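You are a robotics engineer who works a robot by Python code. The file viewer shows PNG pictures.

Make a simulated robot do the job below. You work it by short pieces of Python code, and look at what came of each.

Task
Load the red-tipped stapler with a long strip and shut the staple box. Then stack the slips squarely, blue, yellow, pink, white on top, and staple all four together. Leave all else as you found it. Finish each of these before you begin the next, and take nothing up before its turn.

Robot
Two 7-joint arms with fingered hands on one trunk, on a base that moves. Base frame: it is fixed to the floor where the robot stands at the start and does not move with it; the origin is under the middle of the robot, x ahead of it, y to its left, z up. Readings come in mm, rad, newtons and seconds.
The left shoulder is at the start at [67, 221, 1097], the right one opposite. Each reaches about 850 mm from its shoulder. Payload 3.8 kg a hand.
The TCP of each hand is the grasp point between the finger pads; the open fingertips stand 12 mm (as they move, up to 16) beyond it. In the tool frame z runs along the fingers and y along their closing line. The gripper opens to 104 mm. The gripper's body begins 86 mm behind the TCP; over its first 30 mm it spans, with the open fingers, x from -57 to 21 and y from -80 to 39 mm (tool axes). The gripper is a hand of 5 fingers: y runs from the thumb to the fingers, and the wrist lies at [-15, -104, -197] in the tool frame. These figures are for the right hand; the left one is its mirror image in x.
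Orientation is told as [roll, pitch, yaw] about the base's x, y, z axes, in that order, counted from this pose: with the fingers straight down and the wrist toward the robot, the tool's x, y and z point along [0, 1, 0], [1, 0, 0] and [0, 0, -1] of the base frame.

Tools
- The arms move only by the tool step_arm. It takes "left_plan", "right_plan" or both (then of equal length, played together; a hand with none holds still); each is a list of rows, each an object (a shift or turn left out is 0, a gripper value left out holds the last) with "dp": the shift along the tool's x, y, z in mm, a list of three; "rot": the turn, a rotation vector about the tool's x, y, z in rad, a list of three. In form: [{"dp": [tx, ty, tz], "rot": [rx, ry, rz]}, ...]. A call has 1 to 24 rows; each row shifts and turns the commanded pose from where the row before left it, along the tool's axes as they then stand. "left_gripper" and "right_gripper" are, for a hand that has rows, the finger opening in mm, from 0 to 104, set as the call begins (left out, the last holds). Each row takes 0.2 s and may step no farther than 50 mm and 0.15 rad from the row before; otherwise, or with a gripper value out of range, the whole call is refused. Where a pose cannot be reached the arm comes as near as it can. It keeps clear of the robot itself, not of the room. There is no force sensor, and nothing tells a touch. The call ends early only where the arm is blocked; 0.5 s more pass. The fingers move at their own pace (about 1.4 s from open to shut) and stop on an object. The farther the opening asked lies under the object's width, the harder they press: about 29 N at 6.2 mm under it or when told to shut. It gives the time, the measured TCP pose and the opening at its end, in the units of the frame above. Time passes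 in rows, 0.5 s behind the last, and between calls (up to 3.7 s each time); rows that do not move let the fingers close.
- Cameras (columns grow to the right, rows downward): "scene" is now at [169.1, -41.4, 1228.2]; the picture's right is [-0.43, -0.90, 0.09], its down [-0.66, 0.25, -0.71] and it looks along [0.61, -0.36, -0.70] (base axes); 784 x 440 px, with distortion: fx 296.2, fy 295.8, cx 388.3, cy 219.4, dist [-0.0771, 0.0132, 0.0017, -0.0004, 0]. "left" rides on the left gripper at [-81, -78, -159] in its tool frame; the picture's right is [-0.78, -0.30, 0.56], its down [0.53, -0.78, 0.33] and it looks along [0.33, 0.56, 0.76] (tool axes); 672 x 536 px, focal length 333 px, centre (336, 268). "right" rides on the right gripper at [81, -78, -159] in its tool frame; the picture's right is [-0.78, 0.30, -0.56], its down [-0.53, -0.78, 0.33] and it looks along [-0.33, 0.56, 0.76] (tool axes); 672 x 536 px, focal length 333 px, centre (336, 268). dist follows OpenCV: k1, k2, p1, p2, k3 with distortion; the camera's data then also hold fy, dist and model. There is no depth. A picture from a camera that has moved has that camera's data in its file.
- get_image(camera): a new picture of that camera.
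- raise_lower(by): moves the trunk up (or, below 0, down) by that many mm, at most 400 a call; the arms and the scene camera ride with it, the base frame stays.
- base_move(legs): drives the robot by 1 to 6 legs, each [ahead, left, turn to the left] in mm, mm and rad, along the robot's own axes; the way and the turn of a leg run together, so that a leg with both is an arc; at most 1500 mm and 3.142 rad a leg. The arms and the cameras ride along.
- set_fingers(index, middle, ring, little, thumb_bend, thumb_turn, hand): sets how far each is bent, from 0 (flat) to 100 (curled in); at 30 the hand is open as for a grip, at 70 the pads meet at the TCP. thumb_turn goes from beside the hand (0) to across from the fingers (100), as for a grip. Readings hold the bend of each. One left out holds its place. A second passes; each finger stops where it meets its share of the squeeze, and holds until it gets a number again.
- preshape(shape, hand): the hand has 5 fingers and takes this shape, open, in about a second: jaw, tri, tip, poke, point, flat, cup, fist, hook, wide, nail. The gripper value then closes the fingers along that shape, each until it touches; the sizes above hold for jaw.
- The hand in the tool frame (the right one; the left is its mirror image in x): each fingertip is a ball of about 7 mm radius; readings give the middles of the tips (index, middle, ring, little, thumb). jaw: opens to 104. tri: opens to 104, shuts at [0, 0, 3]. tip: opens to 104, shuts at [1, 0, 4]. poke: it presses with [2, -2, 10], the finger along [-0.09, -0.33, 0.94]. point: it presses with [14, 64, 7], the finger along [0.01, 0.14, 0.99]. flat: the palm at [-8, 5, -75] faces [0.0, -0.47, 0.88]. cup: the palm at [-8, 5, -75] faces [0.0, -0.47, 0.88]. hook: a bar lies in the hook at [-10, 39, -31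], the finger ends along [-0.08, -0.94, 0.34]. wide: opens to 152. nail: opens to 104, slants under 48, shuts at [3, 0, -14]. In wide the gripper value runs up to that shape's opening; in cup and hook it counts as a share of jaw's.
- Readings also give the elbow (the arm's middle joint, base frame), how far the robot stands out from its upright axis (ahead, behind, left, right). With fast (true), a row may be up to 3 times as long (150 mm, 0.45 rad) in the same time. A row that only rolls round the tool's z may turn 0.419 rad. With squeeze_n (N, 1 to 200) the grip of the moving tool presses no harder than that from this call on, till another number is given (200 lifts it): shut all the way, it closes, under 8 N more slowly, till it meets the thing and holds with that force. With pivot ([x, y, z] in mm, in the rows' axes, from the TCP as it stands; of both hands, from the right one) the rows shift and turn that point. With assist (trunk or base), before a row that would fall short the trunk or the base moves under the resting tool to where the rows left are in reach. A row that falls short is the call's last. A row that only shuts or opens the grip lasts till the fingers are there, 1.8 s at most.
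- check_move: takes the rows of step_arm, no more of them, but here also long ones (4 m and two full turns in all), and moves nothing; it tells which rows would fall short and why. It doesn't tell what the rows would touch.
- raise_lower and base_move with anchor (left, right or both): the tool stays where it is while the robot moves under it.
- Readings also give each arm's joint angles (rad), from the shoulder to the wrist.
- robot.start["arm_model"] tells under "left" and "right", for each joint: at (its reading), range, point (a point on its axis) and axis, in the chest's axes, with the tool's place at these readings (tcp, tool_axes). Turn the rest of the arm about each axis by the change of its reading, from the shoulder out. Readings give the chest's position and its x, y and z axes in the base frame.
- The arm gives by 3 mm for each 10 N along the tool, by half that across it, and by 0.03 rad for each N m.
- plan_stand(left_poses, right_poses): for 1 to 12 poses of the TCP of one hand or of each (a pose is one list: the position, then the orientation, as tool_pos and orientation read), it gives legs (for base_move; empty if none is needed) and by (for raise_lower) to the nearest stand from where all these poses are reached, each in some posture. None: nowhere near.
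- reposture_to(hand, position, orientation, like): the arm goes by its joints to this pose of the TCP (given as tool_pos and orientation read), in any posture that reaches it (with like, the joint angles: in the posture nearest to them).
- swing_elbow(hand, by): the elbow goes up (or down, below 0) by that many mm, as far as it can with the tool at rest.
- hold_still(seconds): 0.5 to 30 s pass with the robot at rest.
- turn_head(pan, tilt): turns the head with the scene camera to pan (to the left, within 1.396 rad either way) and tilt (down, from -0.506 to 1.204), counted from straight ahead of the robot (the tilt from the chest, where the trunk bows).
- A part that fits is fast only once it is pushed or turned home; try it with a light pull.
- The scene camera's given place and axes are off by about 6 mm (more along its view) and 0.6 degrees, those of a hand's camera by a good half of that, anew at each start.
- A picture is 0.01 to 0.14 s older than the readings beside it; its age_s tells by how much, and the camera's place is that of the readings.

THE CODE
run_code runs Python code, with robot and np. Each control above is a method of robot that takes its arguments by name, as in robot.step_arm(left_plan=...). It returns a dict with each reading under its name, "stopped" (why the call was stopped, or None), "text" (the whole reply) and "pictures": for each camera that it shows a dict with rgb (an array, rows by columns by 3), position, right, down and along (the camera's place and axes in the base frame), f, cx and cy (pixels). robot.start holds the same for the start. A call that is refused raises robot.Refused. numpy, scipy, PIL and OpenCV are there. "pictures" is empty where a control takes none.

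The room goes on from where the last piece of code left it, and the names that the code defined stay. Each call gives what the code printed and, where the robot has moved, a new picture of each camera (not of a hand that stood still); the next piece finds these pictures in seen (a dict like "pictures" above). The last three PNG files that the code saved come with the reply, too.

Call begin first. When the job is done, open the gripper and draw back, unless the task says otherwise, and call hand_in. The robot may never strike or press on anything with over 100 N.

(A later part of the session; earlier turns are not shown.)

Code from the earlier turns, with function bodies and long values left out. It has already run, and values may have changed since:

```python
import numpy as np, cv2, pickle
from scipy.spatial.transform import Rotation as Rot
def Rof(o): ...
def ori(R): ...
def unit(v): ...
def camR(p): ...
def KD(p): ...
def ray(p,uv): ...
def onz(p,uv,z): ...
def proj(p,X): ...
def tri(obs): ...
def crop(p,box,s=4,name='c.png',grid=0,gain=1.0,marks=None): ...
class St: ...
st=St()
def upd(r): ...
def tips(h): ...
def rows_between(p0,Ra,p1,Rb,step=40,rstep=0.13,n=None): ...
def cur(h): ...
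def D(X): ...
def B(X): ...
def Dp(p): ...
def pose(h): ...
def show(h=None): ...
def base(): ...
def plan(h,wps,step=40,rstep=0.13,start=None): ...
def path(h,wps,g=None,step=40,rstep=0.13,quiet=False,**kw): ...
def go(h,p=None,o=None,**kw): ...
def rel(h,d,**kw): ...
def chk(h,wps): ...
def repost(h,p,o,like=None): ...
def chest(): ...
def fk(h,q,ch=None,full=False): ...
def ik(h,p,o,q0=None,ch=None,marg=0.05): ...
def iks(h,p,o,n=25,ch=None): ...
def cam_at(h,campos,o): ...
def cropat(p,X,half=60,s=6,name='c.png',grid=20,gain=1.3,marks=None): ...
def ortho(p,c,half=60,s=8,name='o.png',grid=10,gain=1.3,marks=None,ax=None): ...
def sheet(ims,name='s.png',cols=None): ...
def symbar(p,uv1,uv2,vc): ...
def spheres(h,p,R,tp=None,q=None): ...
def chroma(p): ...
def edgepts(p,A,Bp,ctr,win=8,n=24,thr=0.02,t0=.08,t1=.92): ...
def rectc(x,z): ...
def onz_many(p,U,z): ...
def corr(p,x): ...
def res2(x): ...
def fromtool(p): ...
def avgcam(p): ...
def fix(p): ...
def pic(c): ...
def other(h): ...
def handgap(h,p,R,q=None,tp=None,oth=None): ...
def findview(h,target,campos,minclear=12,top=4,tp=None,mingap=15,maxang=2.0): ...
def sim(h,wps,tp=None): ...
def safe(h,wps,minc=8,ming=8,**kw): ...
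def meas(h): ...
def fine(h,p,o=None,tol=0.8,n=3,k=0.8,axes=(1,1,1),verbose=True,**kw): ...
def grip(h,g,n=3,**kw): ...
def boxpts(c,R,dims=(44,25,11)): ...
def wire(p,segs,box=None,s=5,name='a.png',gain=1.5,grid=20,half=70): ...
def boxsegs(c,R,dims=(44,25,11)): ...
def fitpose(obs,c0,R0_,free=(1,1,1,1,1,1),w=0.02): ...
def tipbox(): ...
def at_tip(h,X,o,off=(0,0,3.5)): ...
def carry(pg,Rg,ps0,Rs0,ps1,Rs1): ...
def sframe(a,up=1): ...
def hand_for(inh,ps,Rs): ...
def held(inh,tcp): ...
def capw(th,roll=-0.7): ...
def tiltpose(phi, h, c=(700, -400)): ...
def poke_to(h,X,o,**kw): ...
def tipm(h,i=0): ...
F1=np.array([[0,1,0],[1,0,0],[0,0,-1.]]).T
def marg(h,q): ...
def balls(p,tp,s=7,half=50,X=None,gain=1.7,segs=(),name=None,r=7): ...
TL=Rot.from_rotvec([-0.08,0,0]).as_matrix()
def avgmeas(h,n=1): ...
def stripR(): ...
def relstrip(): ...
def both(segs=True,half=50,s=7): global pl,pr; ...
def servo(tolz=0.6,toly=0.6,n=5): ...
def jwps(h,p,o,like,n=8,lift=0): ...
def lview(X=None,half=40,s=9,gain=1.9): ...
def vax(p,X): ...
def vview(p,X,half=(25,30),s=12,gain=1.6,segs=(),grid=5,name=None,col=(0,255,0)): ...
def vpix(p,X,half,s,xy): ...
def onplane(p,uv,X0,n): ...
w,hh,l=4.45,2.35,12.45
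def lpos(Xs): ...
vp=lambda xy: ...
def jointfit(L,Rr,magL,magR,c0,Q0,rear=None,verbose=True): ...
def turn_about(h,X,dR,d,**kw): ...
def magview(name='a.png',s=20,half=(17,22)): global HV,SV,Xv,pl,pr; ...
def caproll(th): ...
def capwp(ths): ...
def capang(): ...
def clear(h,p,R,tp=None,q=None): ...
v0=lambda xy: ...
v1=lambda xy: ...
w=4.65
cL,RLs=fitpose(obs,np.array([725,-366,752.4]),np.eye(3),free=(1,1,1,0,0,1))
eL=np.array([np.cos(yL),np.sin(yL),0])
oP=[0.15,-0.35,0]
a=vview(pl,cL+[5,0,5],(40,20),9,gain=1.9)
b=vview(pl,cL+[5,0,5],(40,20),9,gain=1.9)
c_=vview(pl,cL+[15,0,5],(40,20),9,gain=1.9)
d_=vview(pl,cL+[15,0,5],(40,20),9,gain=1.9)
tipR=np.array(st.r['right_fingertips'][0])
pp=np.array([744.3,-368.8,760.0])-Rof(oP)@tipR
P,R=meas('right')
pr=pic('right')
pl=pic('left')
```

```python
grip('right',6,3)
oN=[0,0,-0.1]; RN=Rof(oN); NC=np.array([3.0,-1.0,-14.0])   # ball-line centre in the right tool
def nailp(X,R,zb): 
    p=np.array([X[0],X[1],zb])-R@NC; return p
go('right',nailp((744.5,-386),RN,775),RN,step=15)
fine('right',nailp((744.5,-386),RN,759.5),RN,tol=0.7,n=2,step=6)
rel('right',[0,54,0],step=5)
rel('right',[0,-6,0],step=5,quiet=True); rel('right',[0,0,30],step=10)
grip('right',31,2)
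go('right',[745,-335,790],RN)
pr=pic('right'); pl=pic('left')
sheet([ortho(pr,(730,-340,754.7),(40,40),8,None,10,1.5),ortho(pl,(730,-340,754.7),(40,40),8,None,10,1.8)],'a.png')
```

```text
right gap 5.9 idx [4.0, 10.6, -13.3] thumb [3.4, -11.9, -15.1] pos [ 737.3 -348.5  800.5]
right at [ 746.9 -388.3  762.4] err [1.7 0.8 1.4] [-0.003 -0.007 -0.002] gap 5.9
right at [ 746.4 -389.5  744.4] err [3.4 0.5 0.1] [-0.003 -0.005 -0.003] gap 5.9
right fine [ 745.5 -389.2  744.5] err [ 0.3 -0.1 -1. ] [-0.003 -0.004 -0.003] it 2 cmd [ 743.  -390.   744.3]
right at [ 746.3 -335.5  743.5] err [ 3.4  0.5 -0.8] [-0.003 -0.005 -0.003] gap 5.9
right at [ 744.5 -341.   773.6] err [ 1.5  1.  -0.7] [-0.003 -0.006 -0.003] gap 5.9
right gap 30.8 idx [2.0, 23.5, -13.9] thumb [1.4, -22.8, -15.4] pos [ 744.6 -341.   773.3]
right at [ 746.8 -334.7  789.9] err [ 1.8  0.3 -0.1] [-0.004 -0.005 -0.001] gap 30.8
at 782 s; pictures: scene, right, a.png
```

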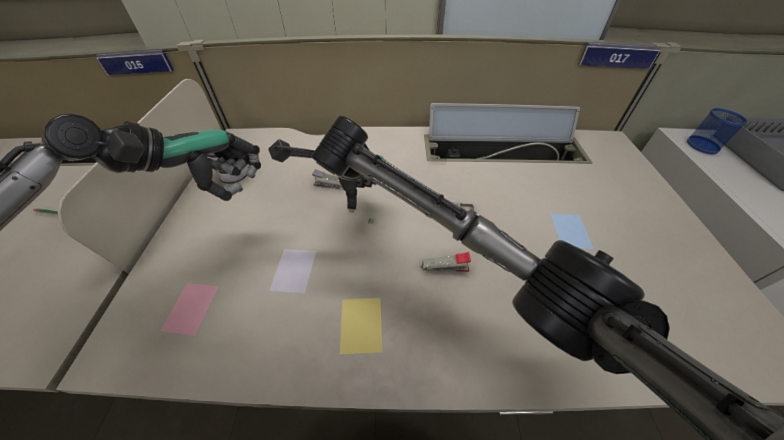

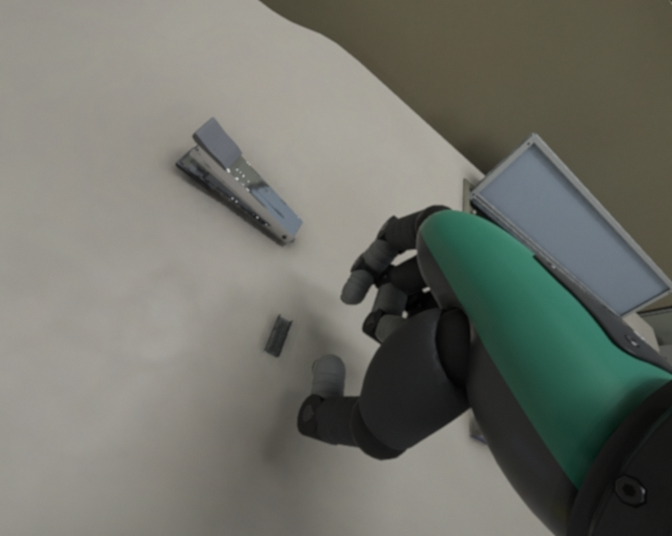

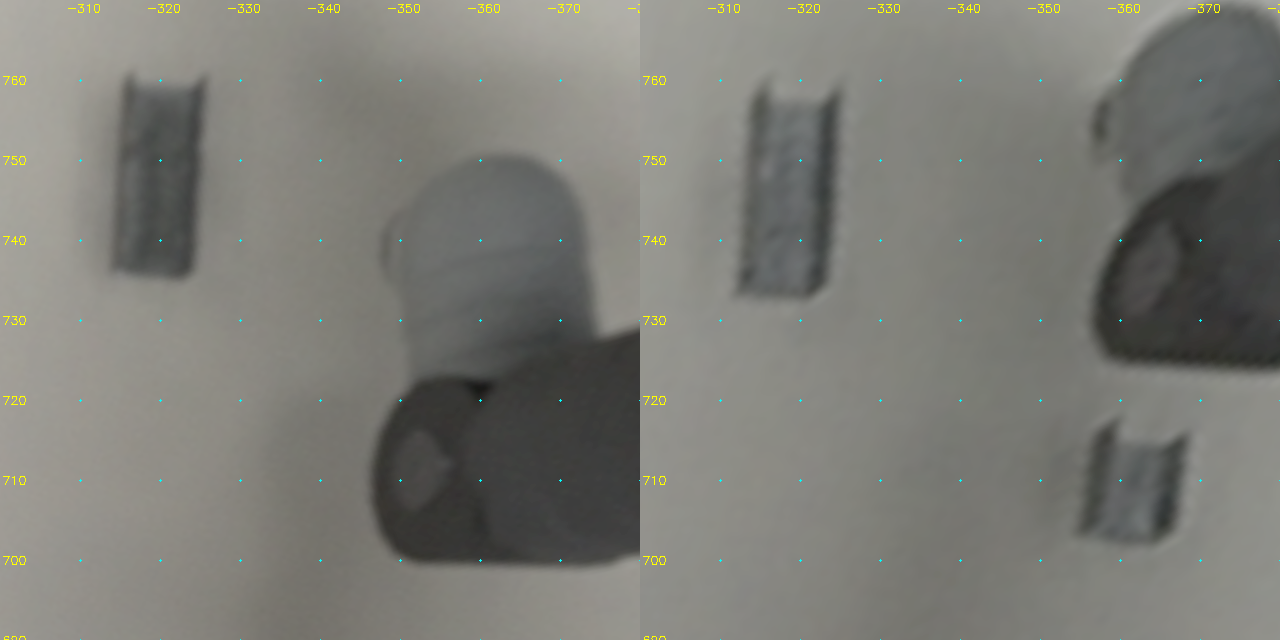

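```python
RN=Rof([0,0,-0.07]); Xs=np.array([748.4,-320.6,751.0])
go('right',nailp(Xs,RN,770),RN,step=10,quiet=True)
fine('right',nailp(Xs,RN,761),RN,tol=0.7,n=2,step=5)
rel('right',[0,0,-3.6],step=2)
pr=pic('right'); pl=pic('left'); P,R=pr['tcp']; print(P,[(P+R@pr['ft']['right'][i]).round(1) for i in (0,4)])
sheet([cropat(pr,Xs,45,7,None,20,1.6),cropat(pl,Xs,45,7,None,20,1.8)],'a.png')
```

```text
right fine [ 749.3 -323.   746.5] err [ 0.1  0.6 -0.5] [-0.005 -0.002 -0.003] it 1 cmd [ 747.4 -323.7  746.5]
right at [ 748.5 -321.7  743.2] err [1.1 2.  0.3] [-0.005 -0.002 -0.003] gap 30.8
[ 748.072 -322.095  743.288] [array([ 771.6, -321.8,  757.2]), array([ 725.4, -319. ,  758.6])]
at 786 s; pictures: scene, right, a.png
```

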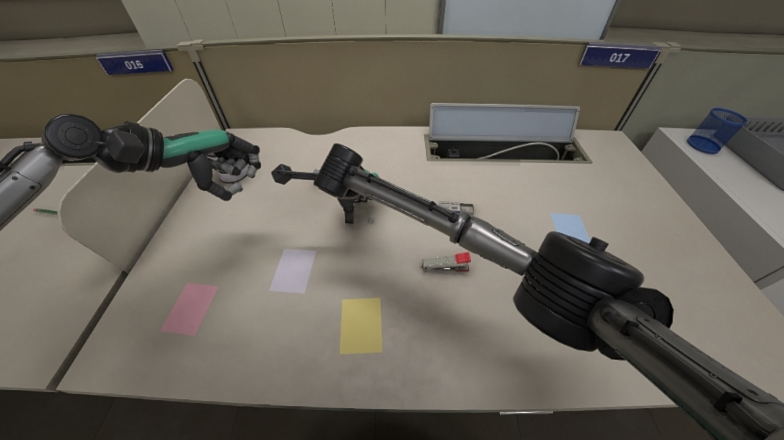

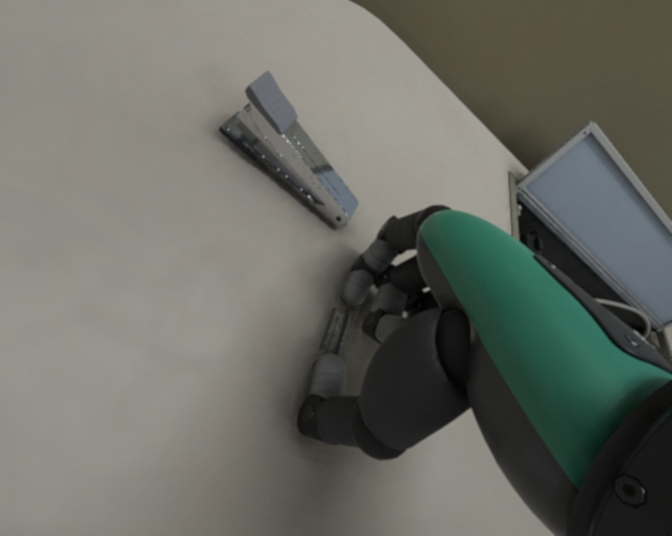

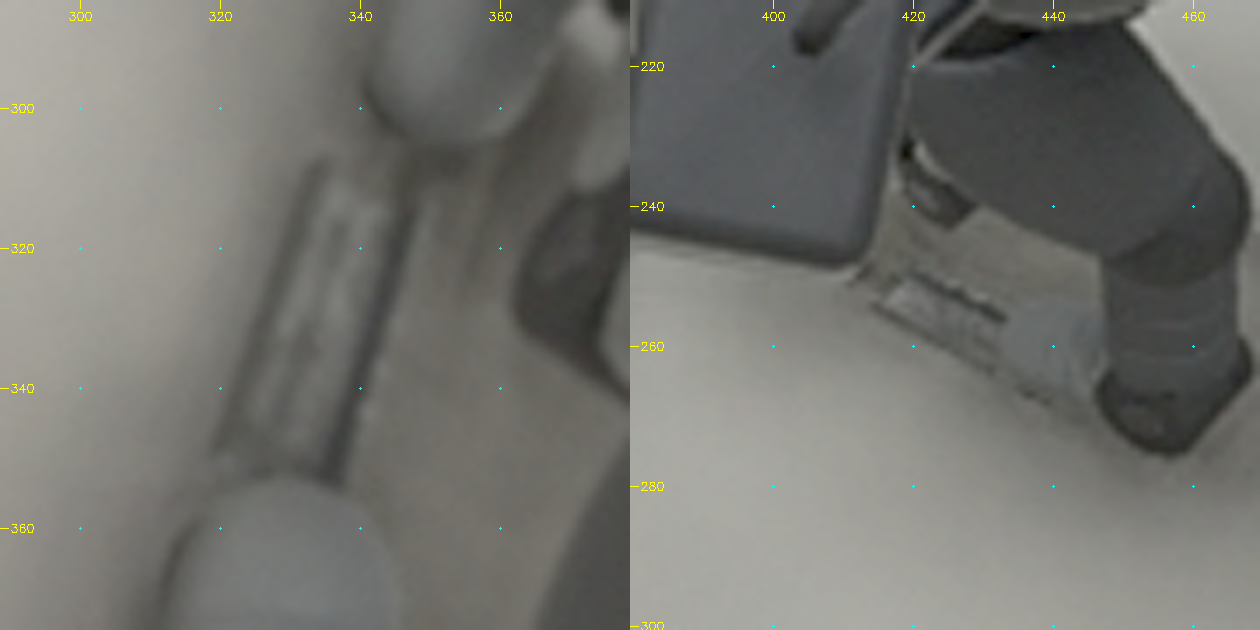

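```python
rel('right',[0,-1.4,0],quiet=True)
grip('right',0,6,squeeze_n=4)
pr=pic('right'); a=cropat(pr,Xs,40,8,None,20,1.6)
rel('right',[0,0,16],step=4)
pr=pic('right'); P,R=pr['tcp']; b=cropat(pr,P+R@np.array([3,-1,-7.5]),40,8,None,20,1.6); print(st.r['right_finger_gap'],pr['ft']['right'][[0,4]])
sheet([a,b],'a.png')
```

```text
right gap 19.5 idx [3.1, 16.6, -13.5] thumb [2.6, -19.4, -14.5] pos [ 750.7 -324.   742.7]
right at [ 748.7 -324.4  757.4] err [ 1.3  0.6 -1.5] [-0.003 -0.002 -0.003] gap 19.4
19.4 [[  3.1  16.6 -13.5]
 [  2.6 -19.4 -14.5]]
at 790 s; pictures: scene, right, a.png
```

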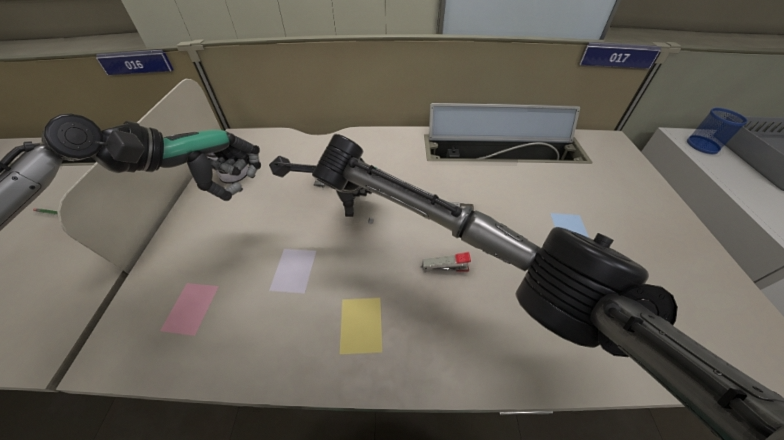

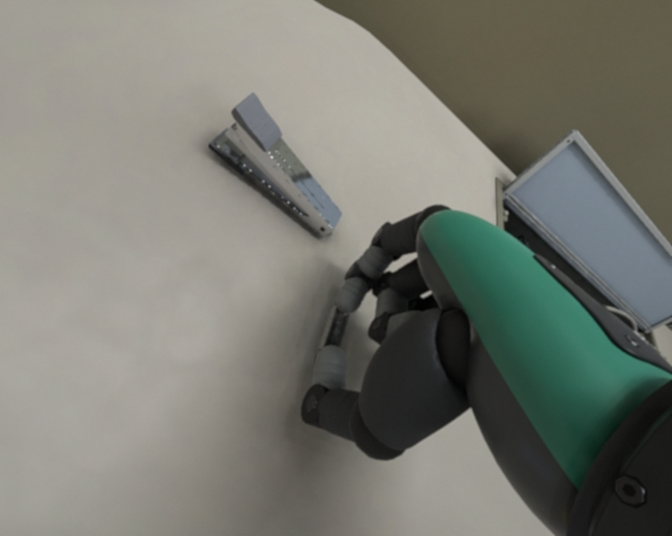

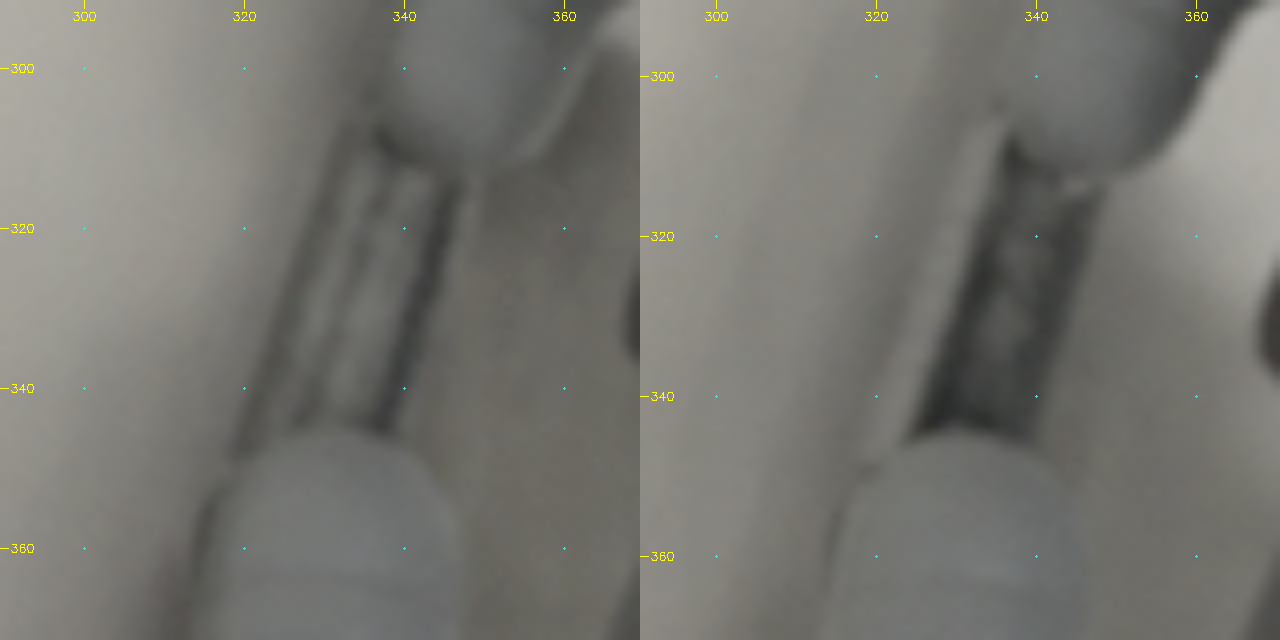

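```python
SR=np.array([2.0,-1.2,-8.0]); SRR=np.eye(3); SL=np.array([-3.0,-0.4,-13.0])
def to_handover():
    XH=np.array([670,-335,872.]); RR=Rof([2.0,0.75,0.5]); RL=RR@SRR@F1@TL; pR=XH-RR@SR; pL=XH-RL@SL
    p0=cur('right')[0]
    ok=safe('right',[(p0+[0,0,25],None),((700,-345,840),Rof([0,0,0])),((670,-350,880),Rof([1.0,0.3,0.2])),(pR,RR)],minc=0,ming=12,step=25,rstep=0.1)
    if ok: ok=safe('left',[(pL-RL[:,2]*70,RL)],minc=15,ming=12)
    if ok:
        X,Q=stripR(); RL=Q@F1@TL; pL=X-RL@SL
        fine('left',pL-RL[:,2]*28,RL,tol=1.0,n=1,step=15)
    return ok
to_handover(); print(st.r['right_finger_gap'])
both(half=35,s=10)
```

```text
right at [ 668.2 -326.7  872.2] err [ 0.4  0.3 -0.1] [-0.002 -0.004  0.004] gap 0.0
left at [ 657.  -277.8  886.9] err [-1.2  2.8  2.4] [-0.014  0.003  0.003] gap 19.0
left fine [ 669.5 -319.   874.7] err [0.4 0.6 0.2] [-0.012 -0.001  0.   ] it 1 cmd [ 670.1 -320.9  872.9]
0.0
strip in left tool [-3.2 -0.9 15.5] rot [-0.088 -0.009 -0.001]
at 800 s; pictures: scene, right, left, a.png, b.png
```

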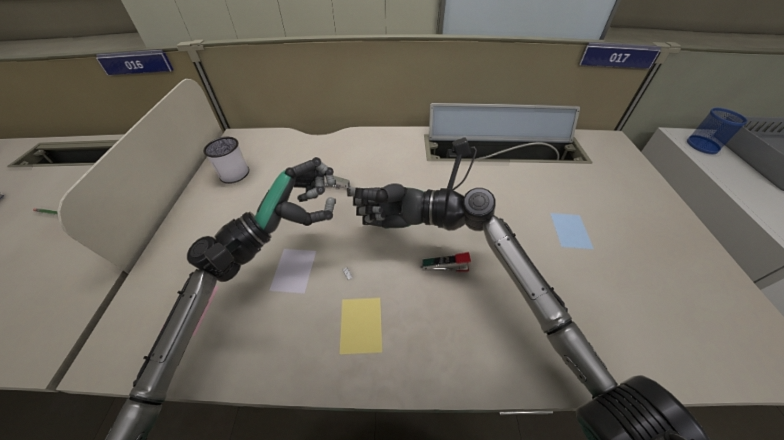

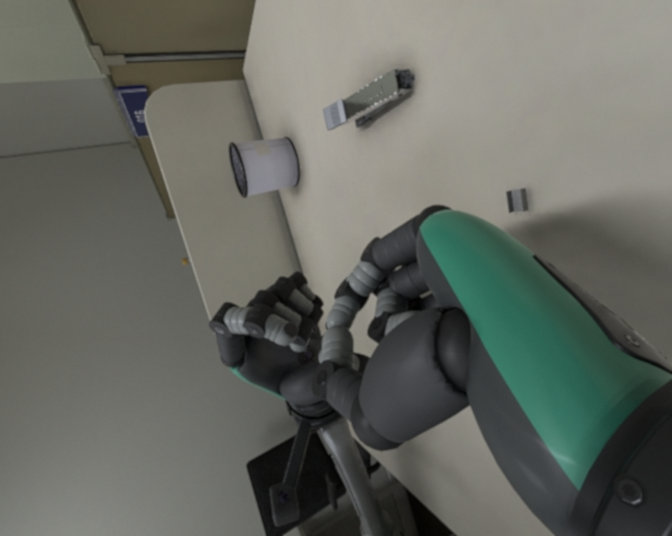

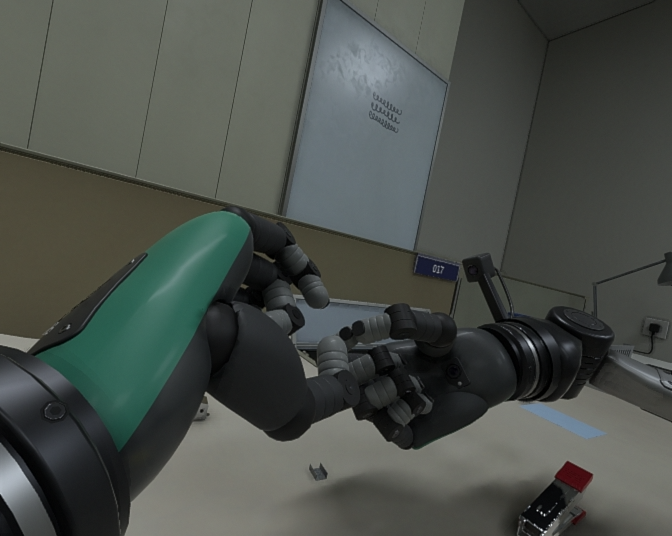

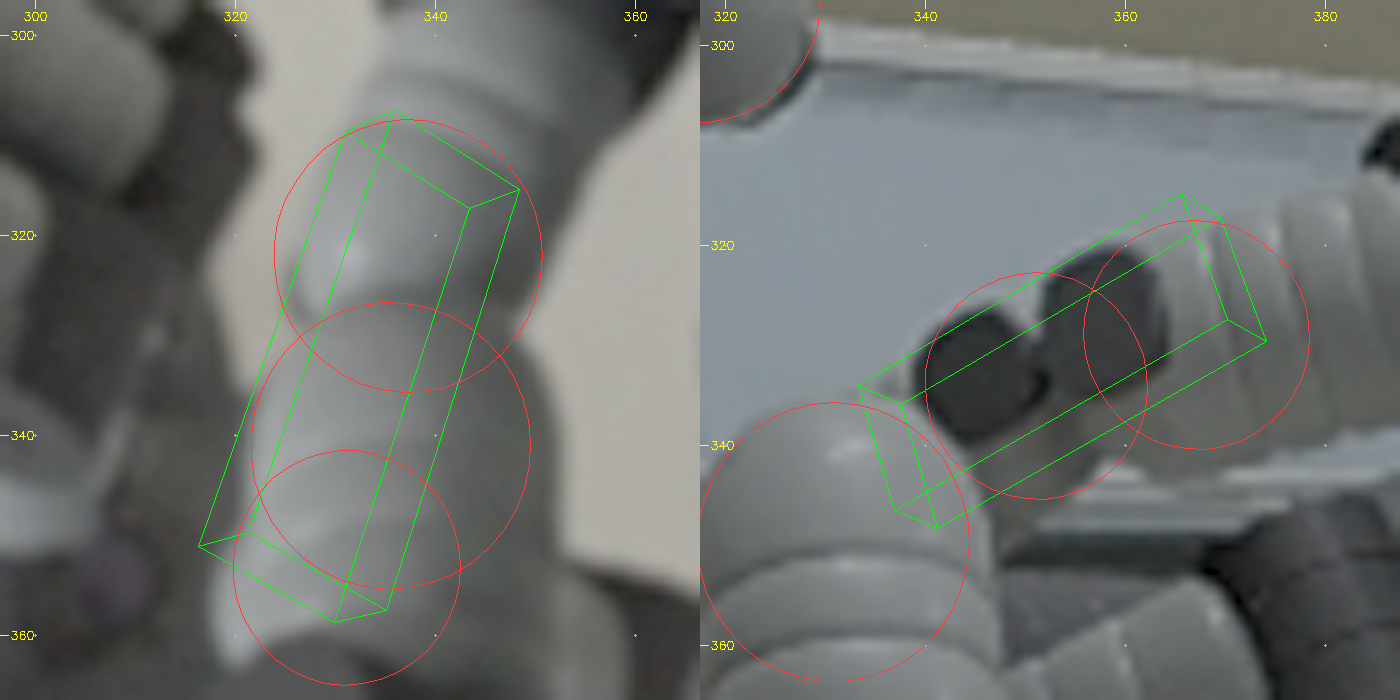

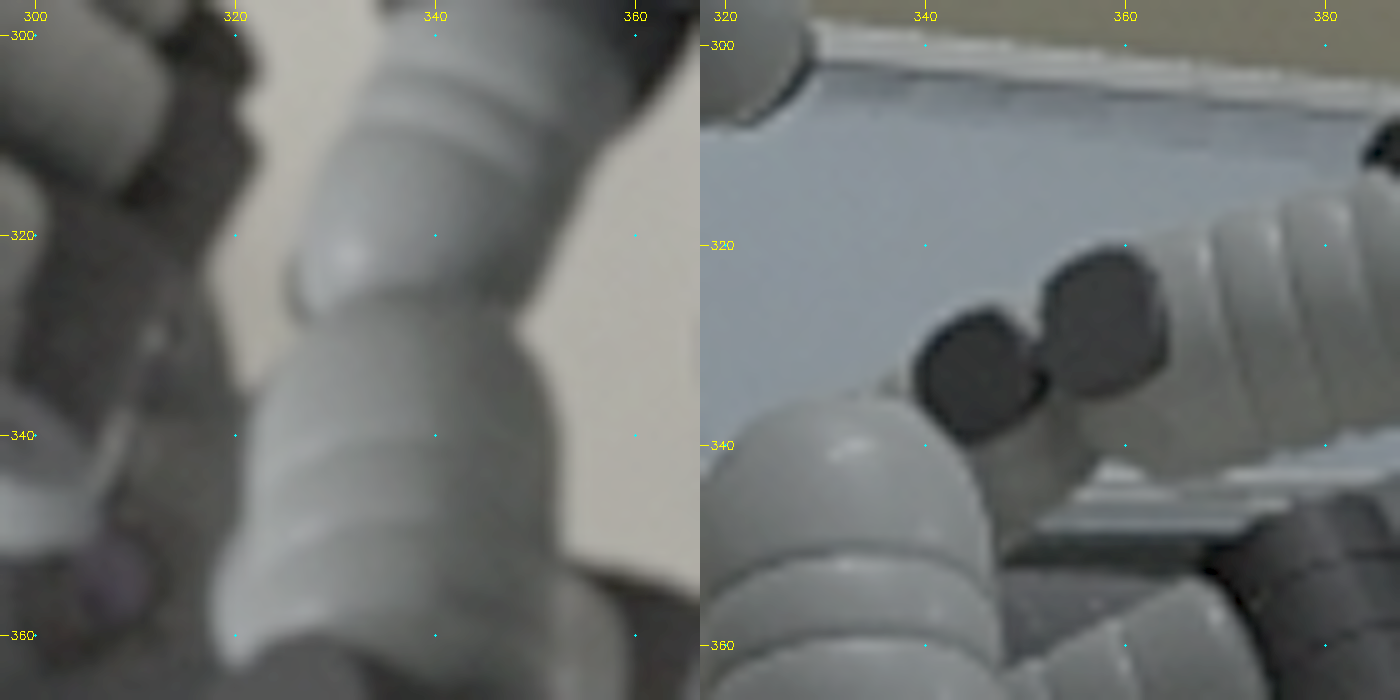

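```python
pS=pic('scene'); Xs=onz(pS,(348,273),752); print(Xs)
rel('left',-cur('left')[1][:,2]*50)
ok=safe('right',[((660,-480,900),None),((640,-600,880),Rof([0.7,0,0.6]))],minc=15,ming=10)
W=jwps('left',np.array([Xs[0]+45,Xs[1]+60,800]),Rof([0,-0.1,0]),[0.55,0.46,-0.65,1.93,0.08,-1.33,0.76],lift=10)
ok=safe('left',W,minc=20,ming=20,rstep=0.12)
pl=pic('left'); pr=pic('right')
sheet([vview(pl,Xs,(30,25),12,gain=1.9),vview(pr,Xs,(30,25),12,gain=1.5)],'a.png')
```

```text
[ 583.477 -328.941  752.   ]
left at [ 656.  -272.4  886.9] err [-1.7  1.8  1.6] [-0.011 -0.003  0.003] gap 19.0
right at [ 640.  -598.4  880.9] err [0.  1.6 0.9] [-0.005 -0.007 -0.004] gap 0.0
left at [ 627.7 -268.1  801.8] err [-0.8  0.9  1.8] [-0.015 -0.006  0.003] gap 19.0
at 808 s; pictures: scene, right, left, a.png
```

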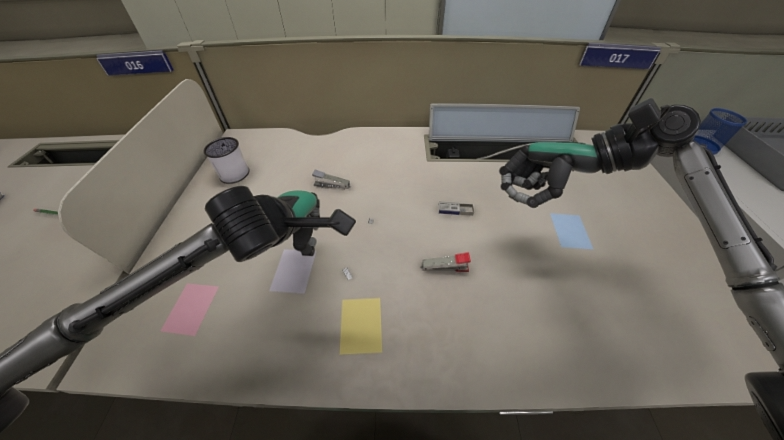

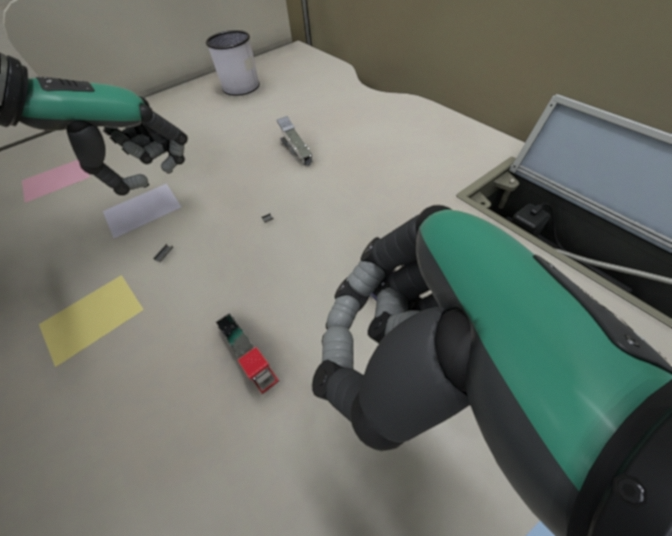

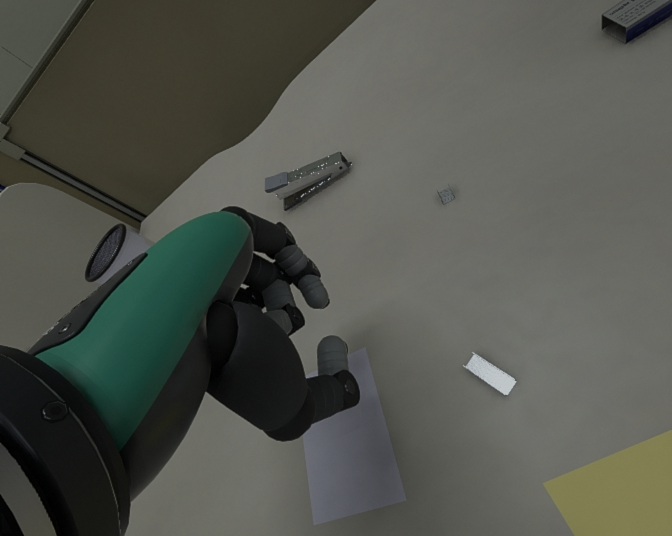

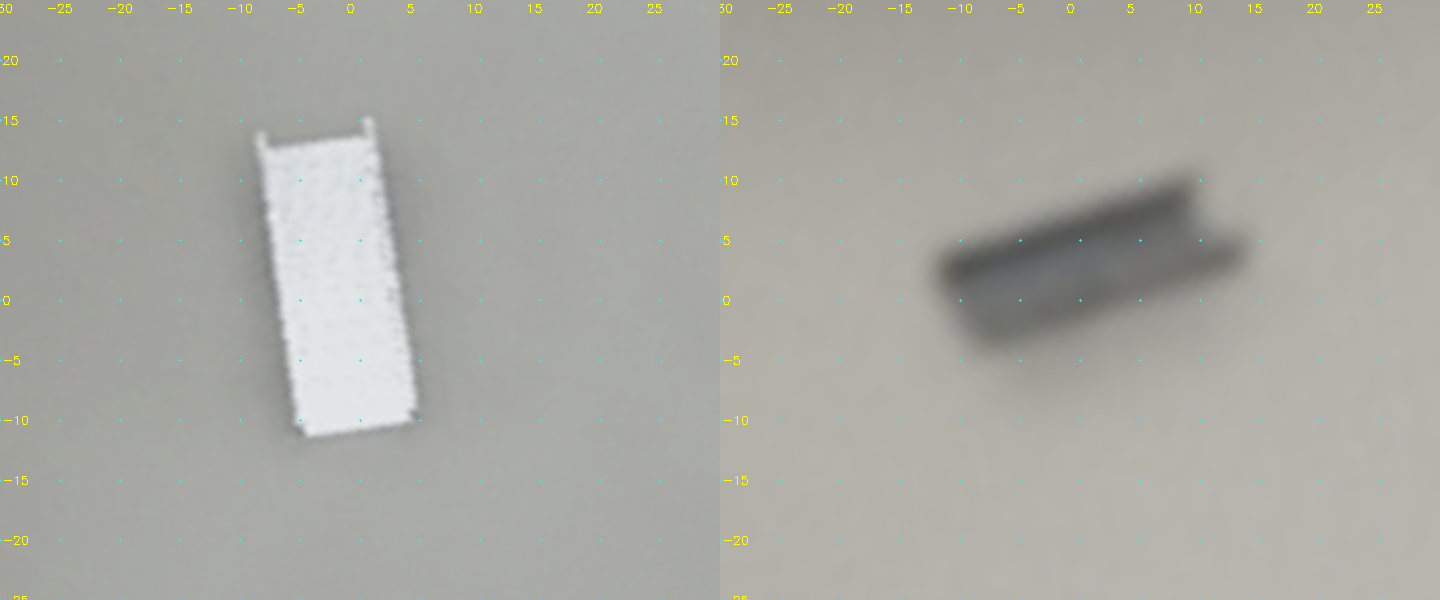

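```python
v0=lambda xy: vpix(pl,Xs,(30,25),12,xy)
obs=[(pl,(l,w,hh),v0((260,130))),(pl,(l,-w,hh),v0((371,115))),(pl,(-l,w,-hh),v0((306,437))),(pl,(-l,-w,-hh),v0((414,423)))]
cL,RLs=fitpose(obs,np.array([585,-326,751.8]),Rot.from_euler('z',0.55).as_matrix(),free=(1,1,0,0,0,1)); yL=Rot.from_matrix(RLs).as_rotvec()[2]; print(cL,yL)
NL=np.array([-3.2,-0.6,-14.3])
Rg=Rot.from_euler('z',yL-np.pi/2).as_matrix()@Rof([0.0,-0.03,0]); print(ori(Rg))
pg=np.array([cL[0],cL[1],757.3])-Rg@NL
grip('left',15,2)
ok=safe('left',[(pg+[0,0,40],Rg),(pg+[0,0,12],Rg)],minc=5,ming=20,step=20)
fine('left',pg+[0,0,3.5],Rg,tol=0.7,n=2,step=6)
rel('left',[0,0,-4],step=2)
p2,a=lview(); P,R=p2['tcp']; ft=p2['ft']['left']; print(P,(P+R@ft[0]).round(1),(P+R@ft[4]).round(1))
sheet([a],'a.png')
```

```text
px res 0.77
[ 584.783 -326.454  751.8  ] 0.5106732100653413
[ 0.   -0.03 -1.06]
left gap 15.0 idx [-3.1, 15.3, -14.4] thumb [-1.3, -14.2, -14.6] pos [ 627.7 -268.1  801.8]
left at [ 586.5 -326.   756.1] err [-1.6 -0.2  1.1] [-0.012  0.    -0.007] gap 15.0
left fine [ 589.1 -324.4  746.5] err [1.  1.4 0. ] [-0.014 -0.    -0.005] it 2 cmd [ 589.7 -325.5  745.7]
left at [ 588.8 -324.6  743.8] err [-1.   0.9  2.1] [-0.015 -0.    -0.005] gap 15.0
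[ 588.286 -325.006  743.413] [ 592.8 -339.3  758.5] [ 580.  -312.6  757.4]
at 815 s; pictures: scene, left, a.png
```

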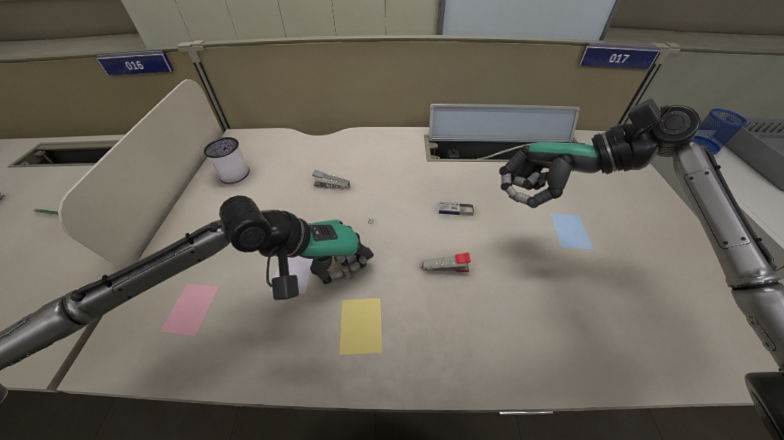

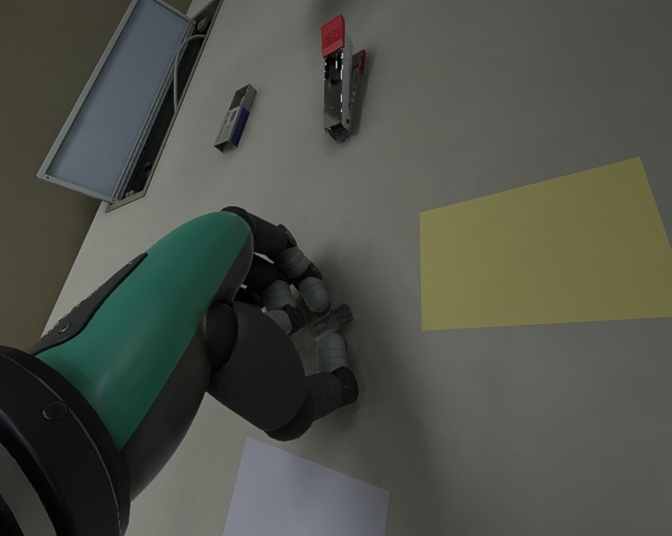

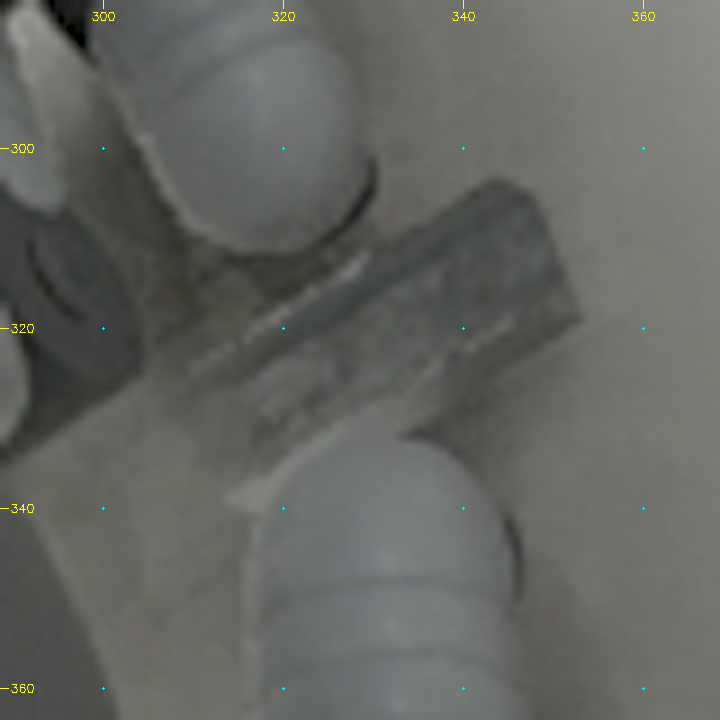

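```python
XH=np.array([670,-335,872.]); RR=Rof([2.0,0.75,0.5]); RL=RR@F1
SRt=np.array([2.3,-0.8,-14.2]); pR=XH-RR@SRt
grip('right',36,2)
ok=safe('right',[((690,-500,890),Rof([1.2,0.4,0.5])),(pR-RR[:,2]*90,RR)],minc=12,ming=15)
rel('left',[0,0,-1.0],quiet=True)
grip('left',0,6,squeeze_n=3)
p3,a=lview(); P,R=p3['tcp']; ft=p3['ft']['left']; print(P,(P+R@ft[0]).round(1),(P+R@ft[4]).round(1))
rel('left',[0,0,14],step=4)
p4,b=lview(); print(p4['ft']['left'][[0,4]],st.r['left_finger_gap'])
sheet([a,b],'a.png')
```

```text
right gap 35.9 idx [2.1, 25.0, -13.9] thumb [2.0, -26.3, -15.3] pos [ 640.  -598.3  881.2]
right at [ 685.8 -404.6  846.3] err [ 2.9  0.7 -0.5] [-0.004 -0.001 -0.001] gap 36.0
left gap 6.1 idx [-5.0, 8.6, -13.5] thumb [-2.2, -11.3, -16.1] pos [ 588.6 -325.8  742.4]
[ 588.583 -326.074  742.768] [ 588.2 -335.5  756.6] [ 580.9 -316.6  758.4]
left at [ 587.7 -326.6  755.9] err [-2.  -1.1  1.2] [-0.012 -0.001 -0.005] gap 5.5
[[ -5.    8.6 -13.5]
 [ -2.3 -11.7 -15. ]] 5.5
at 823 s; pictures: scene, right, left, a.png
```

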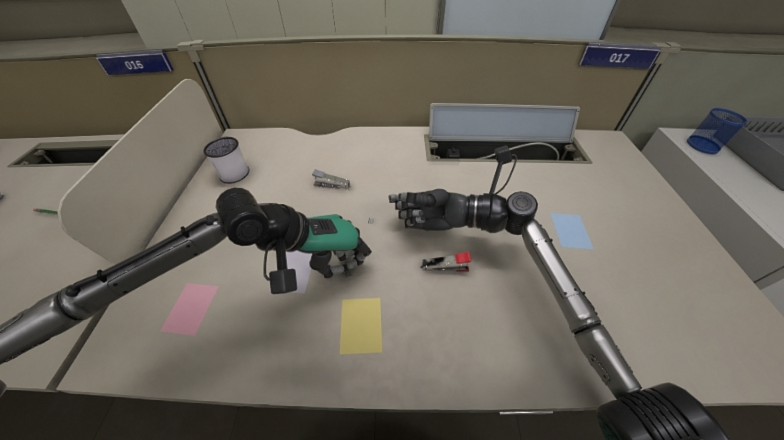

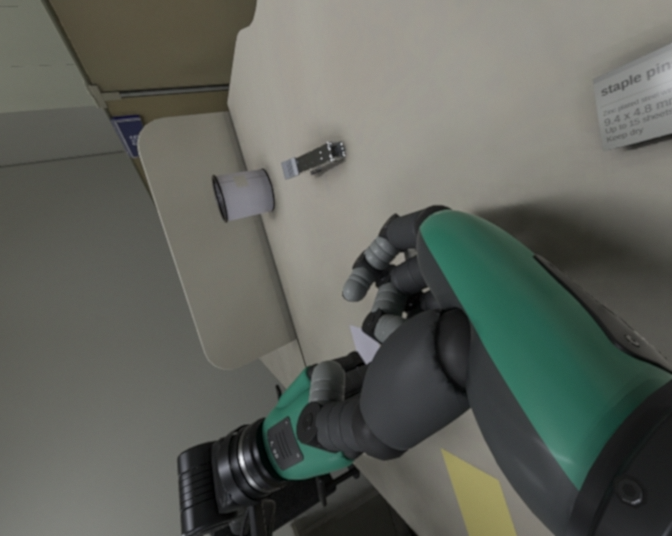

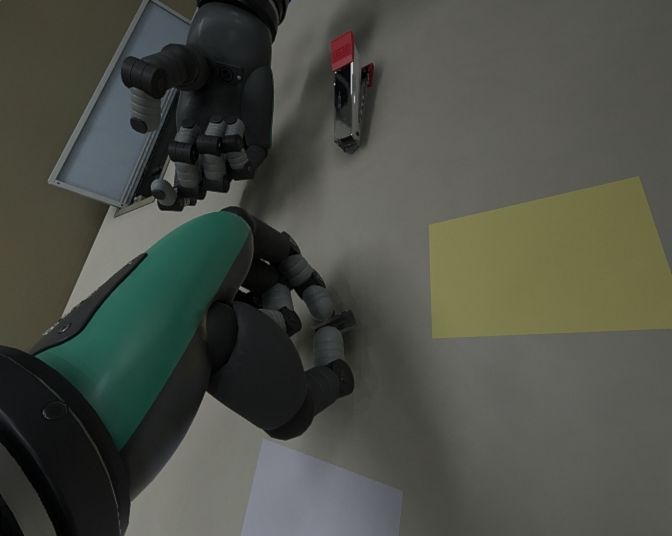

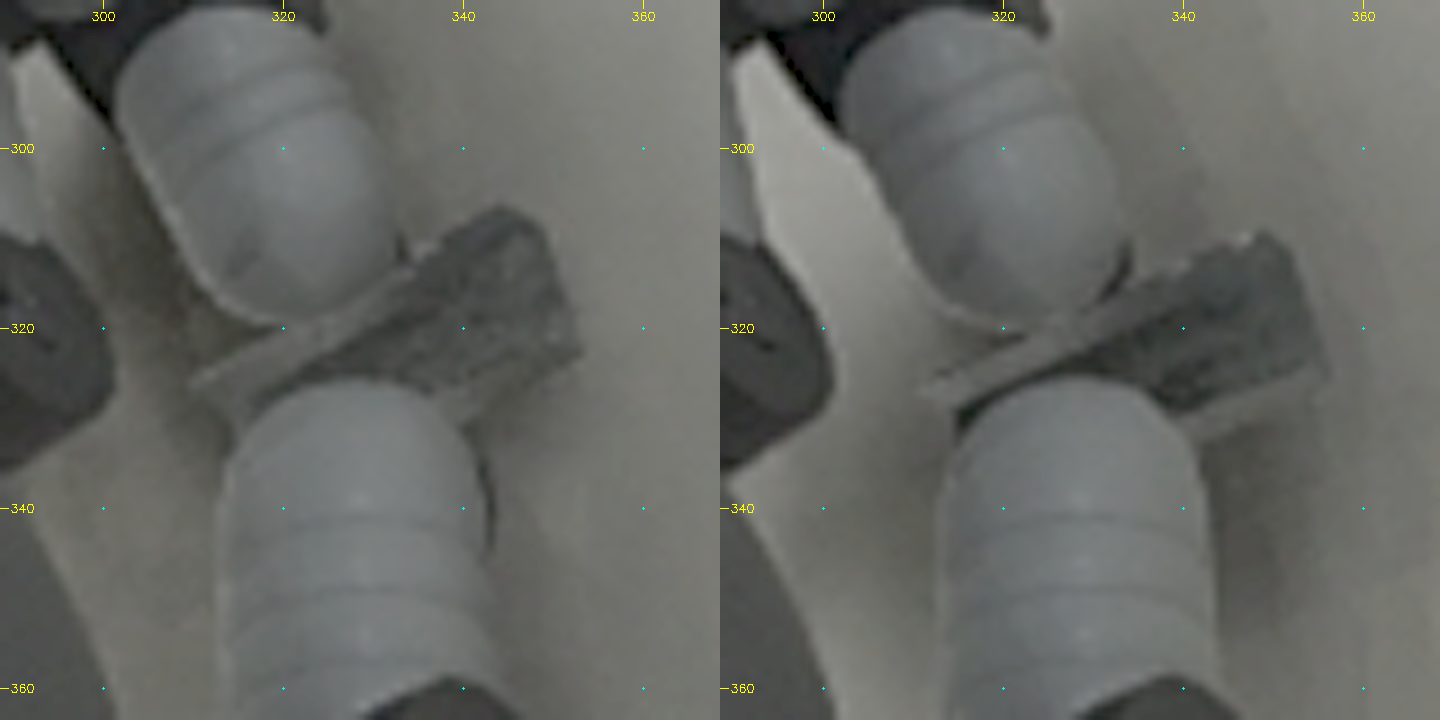

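```python
SLp=np.array([-3.8,-2.0,-7.5]); RL=RR@F1; pL=XH-RL@SLp
rel('left',[10,0,30],step=15,quiet=True)
W=jwps('left',pL,RL,[0.4,0.75,-0.4,1.7,2.7,-0.6,-1.13],lift=10)
print(sim('left',W))
ok=safe('left',W,minc=15,ming=15,rstep=0.12,step=25)
if ok and st.r['left_finger_gap']>2:
    go('right',pR-RR[:,2]*28,RR,step=25)
pl=pic('left'); pr=pic('right'); Pl,Rl=pl['tcp']; X=Pl+Rl@SLp
print(st.r['left_finger_gap'],pl['ft']['left'][[0,4]])
crop_l=crop(pl,(295,290,365,360),10,None,10,1.9); u_=proj(pr,X)[0].round(-1); crop_r=crop(pr,(u_[0]-35,u_[1]-35,u_[0]+35,u_[1]+35),10,None,10,1.7)
sheet([crop_r,crop_l],'a.png')
```

```text
left at [ 597.4 -323.9  787.5] err [-2.3  1.7  2.8] [-0.012 -0.001 -0.005] gap 5.5
(0.0, 46.8, 69.0, array([ 0.35,  0.58, -0.37,  1.72,  2.37, -0.55, -0.95]))
left at [ 674.4 -339.4  868.7] err [-0.9  1.4  0.2] [-0.009  0.005  0.002] gap 5.4
right at [ 674.2 -347.3  865.2] err [ 2.9  0.1 -0.5] [-0.005 -0.001 -0.   ] gap 36.0
5.4 [[ -5.    8.6 -13.5]
 [ -3.3 -12.2 -16.3]]
at 829 s; pictures: scene, right, left, a.png
```

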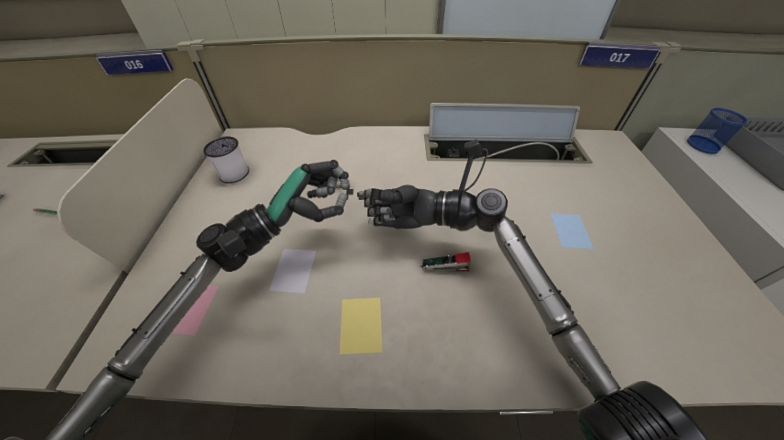

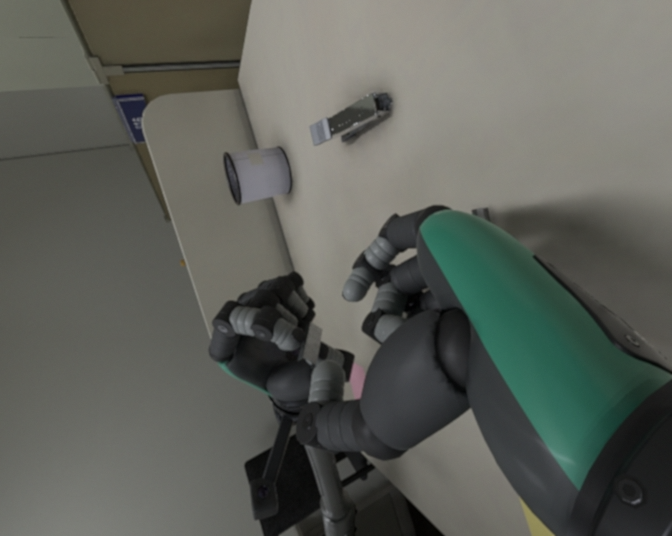

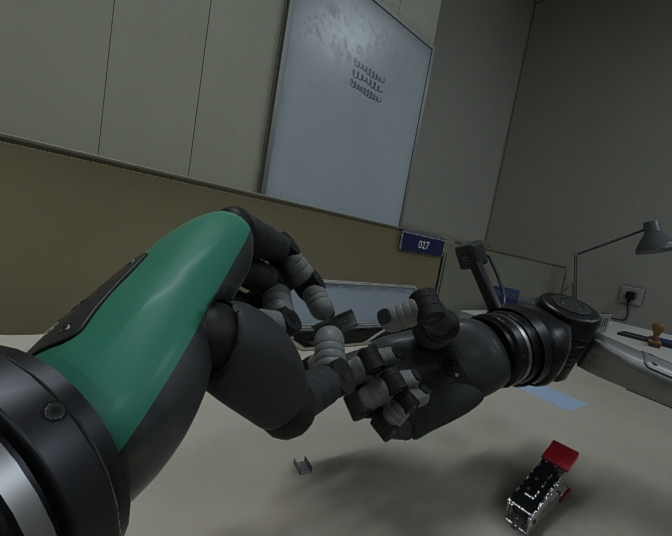

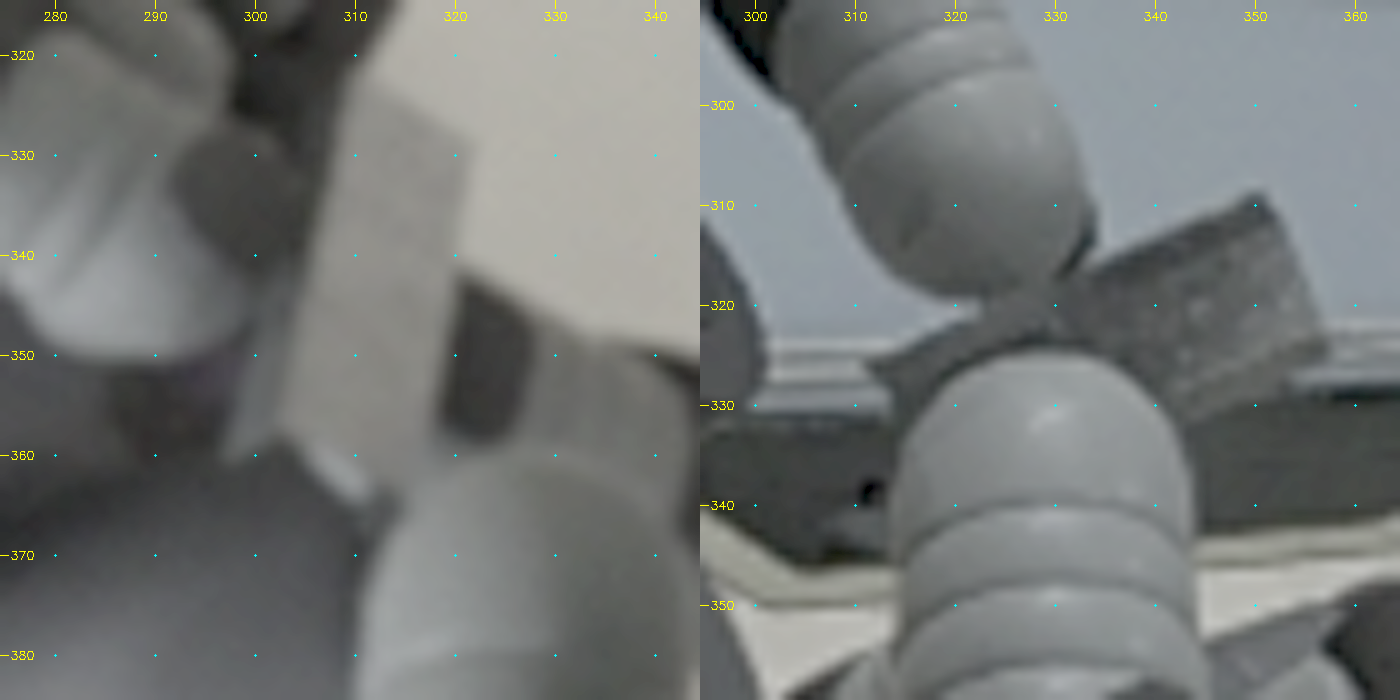

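```python
w,l,hh=4.7,12.5,2.4
obs=[(pr,(w,l,-hh),(309.7,321.3)),(pr,(-w,l,-hh),(322,328)),(pr,(w,-l,-hh),(302.5,357.8)),(pr,(w,-l,hh),(296.5,360.5)),
     (pl,(w,-l,-hh),(350.6,308.3)),(pl,(-w,-l,-hh),(357.5,324.8)),(pl,(w,l,hh),(310.8,326))]
c,Rq=fitpose(obs,X,RR); SLp=Rl.T@(c-Pl); SLR=Rl.T@Rq
print(SLp.round(1),Rot.from_matrix(RR.T@Rq).as_rotvec())
def stripL():
    P,R=meas('left'); return P+R@SLp,R@SLR
def bothL(half=45,s=7,L=25):
    global pl,pr
    pl=pic('left'); pr=pic('right')
    P,R=pr['tcp']; Pl,Rl=pl['tcp']; X=Pl+Rl@SLp
    tp=[P+R@pr['ft']['right'][i] for i in (0,4)]+[Pl+Rl@pl['ft']['left'][i] for i in (0,4)]
    sg=boxsegs(X,Rl@SLR,(9.4,L,4.8))
    sheet([balls(pr,tp,s,half,X,segs=sg),balls(pl,tp,s,half,X,segs=sg)],'a.png')
    sheet([balls(pr,[],s,half,X),balls(pl,[],s,half,X)],'b.png')
    print('strip in right tool',(R.T@(X-P)).round(1),'rot',Rot.from_matrix(R.T@Rl@SLR).as_rotvec().round(3),'gaps',st.r['left_finger_gap'],st.r['right_finger_gap'])
bothL(35,10)
```

```text
px res 1.85
[-3.2 -1.4 -6.6] [ 0.256 -0.068 -0.008]
strip in right tool [ 1.3 -3.  16.1] rot [ 0.259 -0.064 -0.008] gaps 5.4 36.0
at 829 s; pictures: a.png, b.png
```

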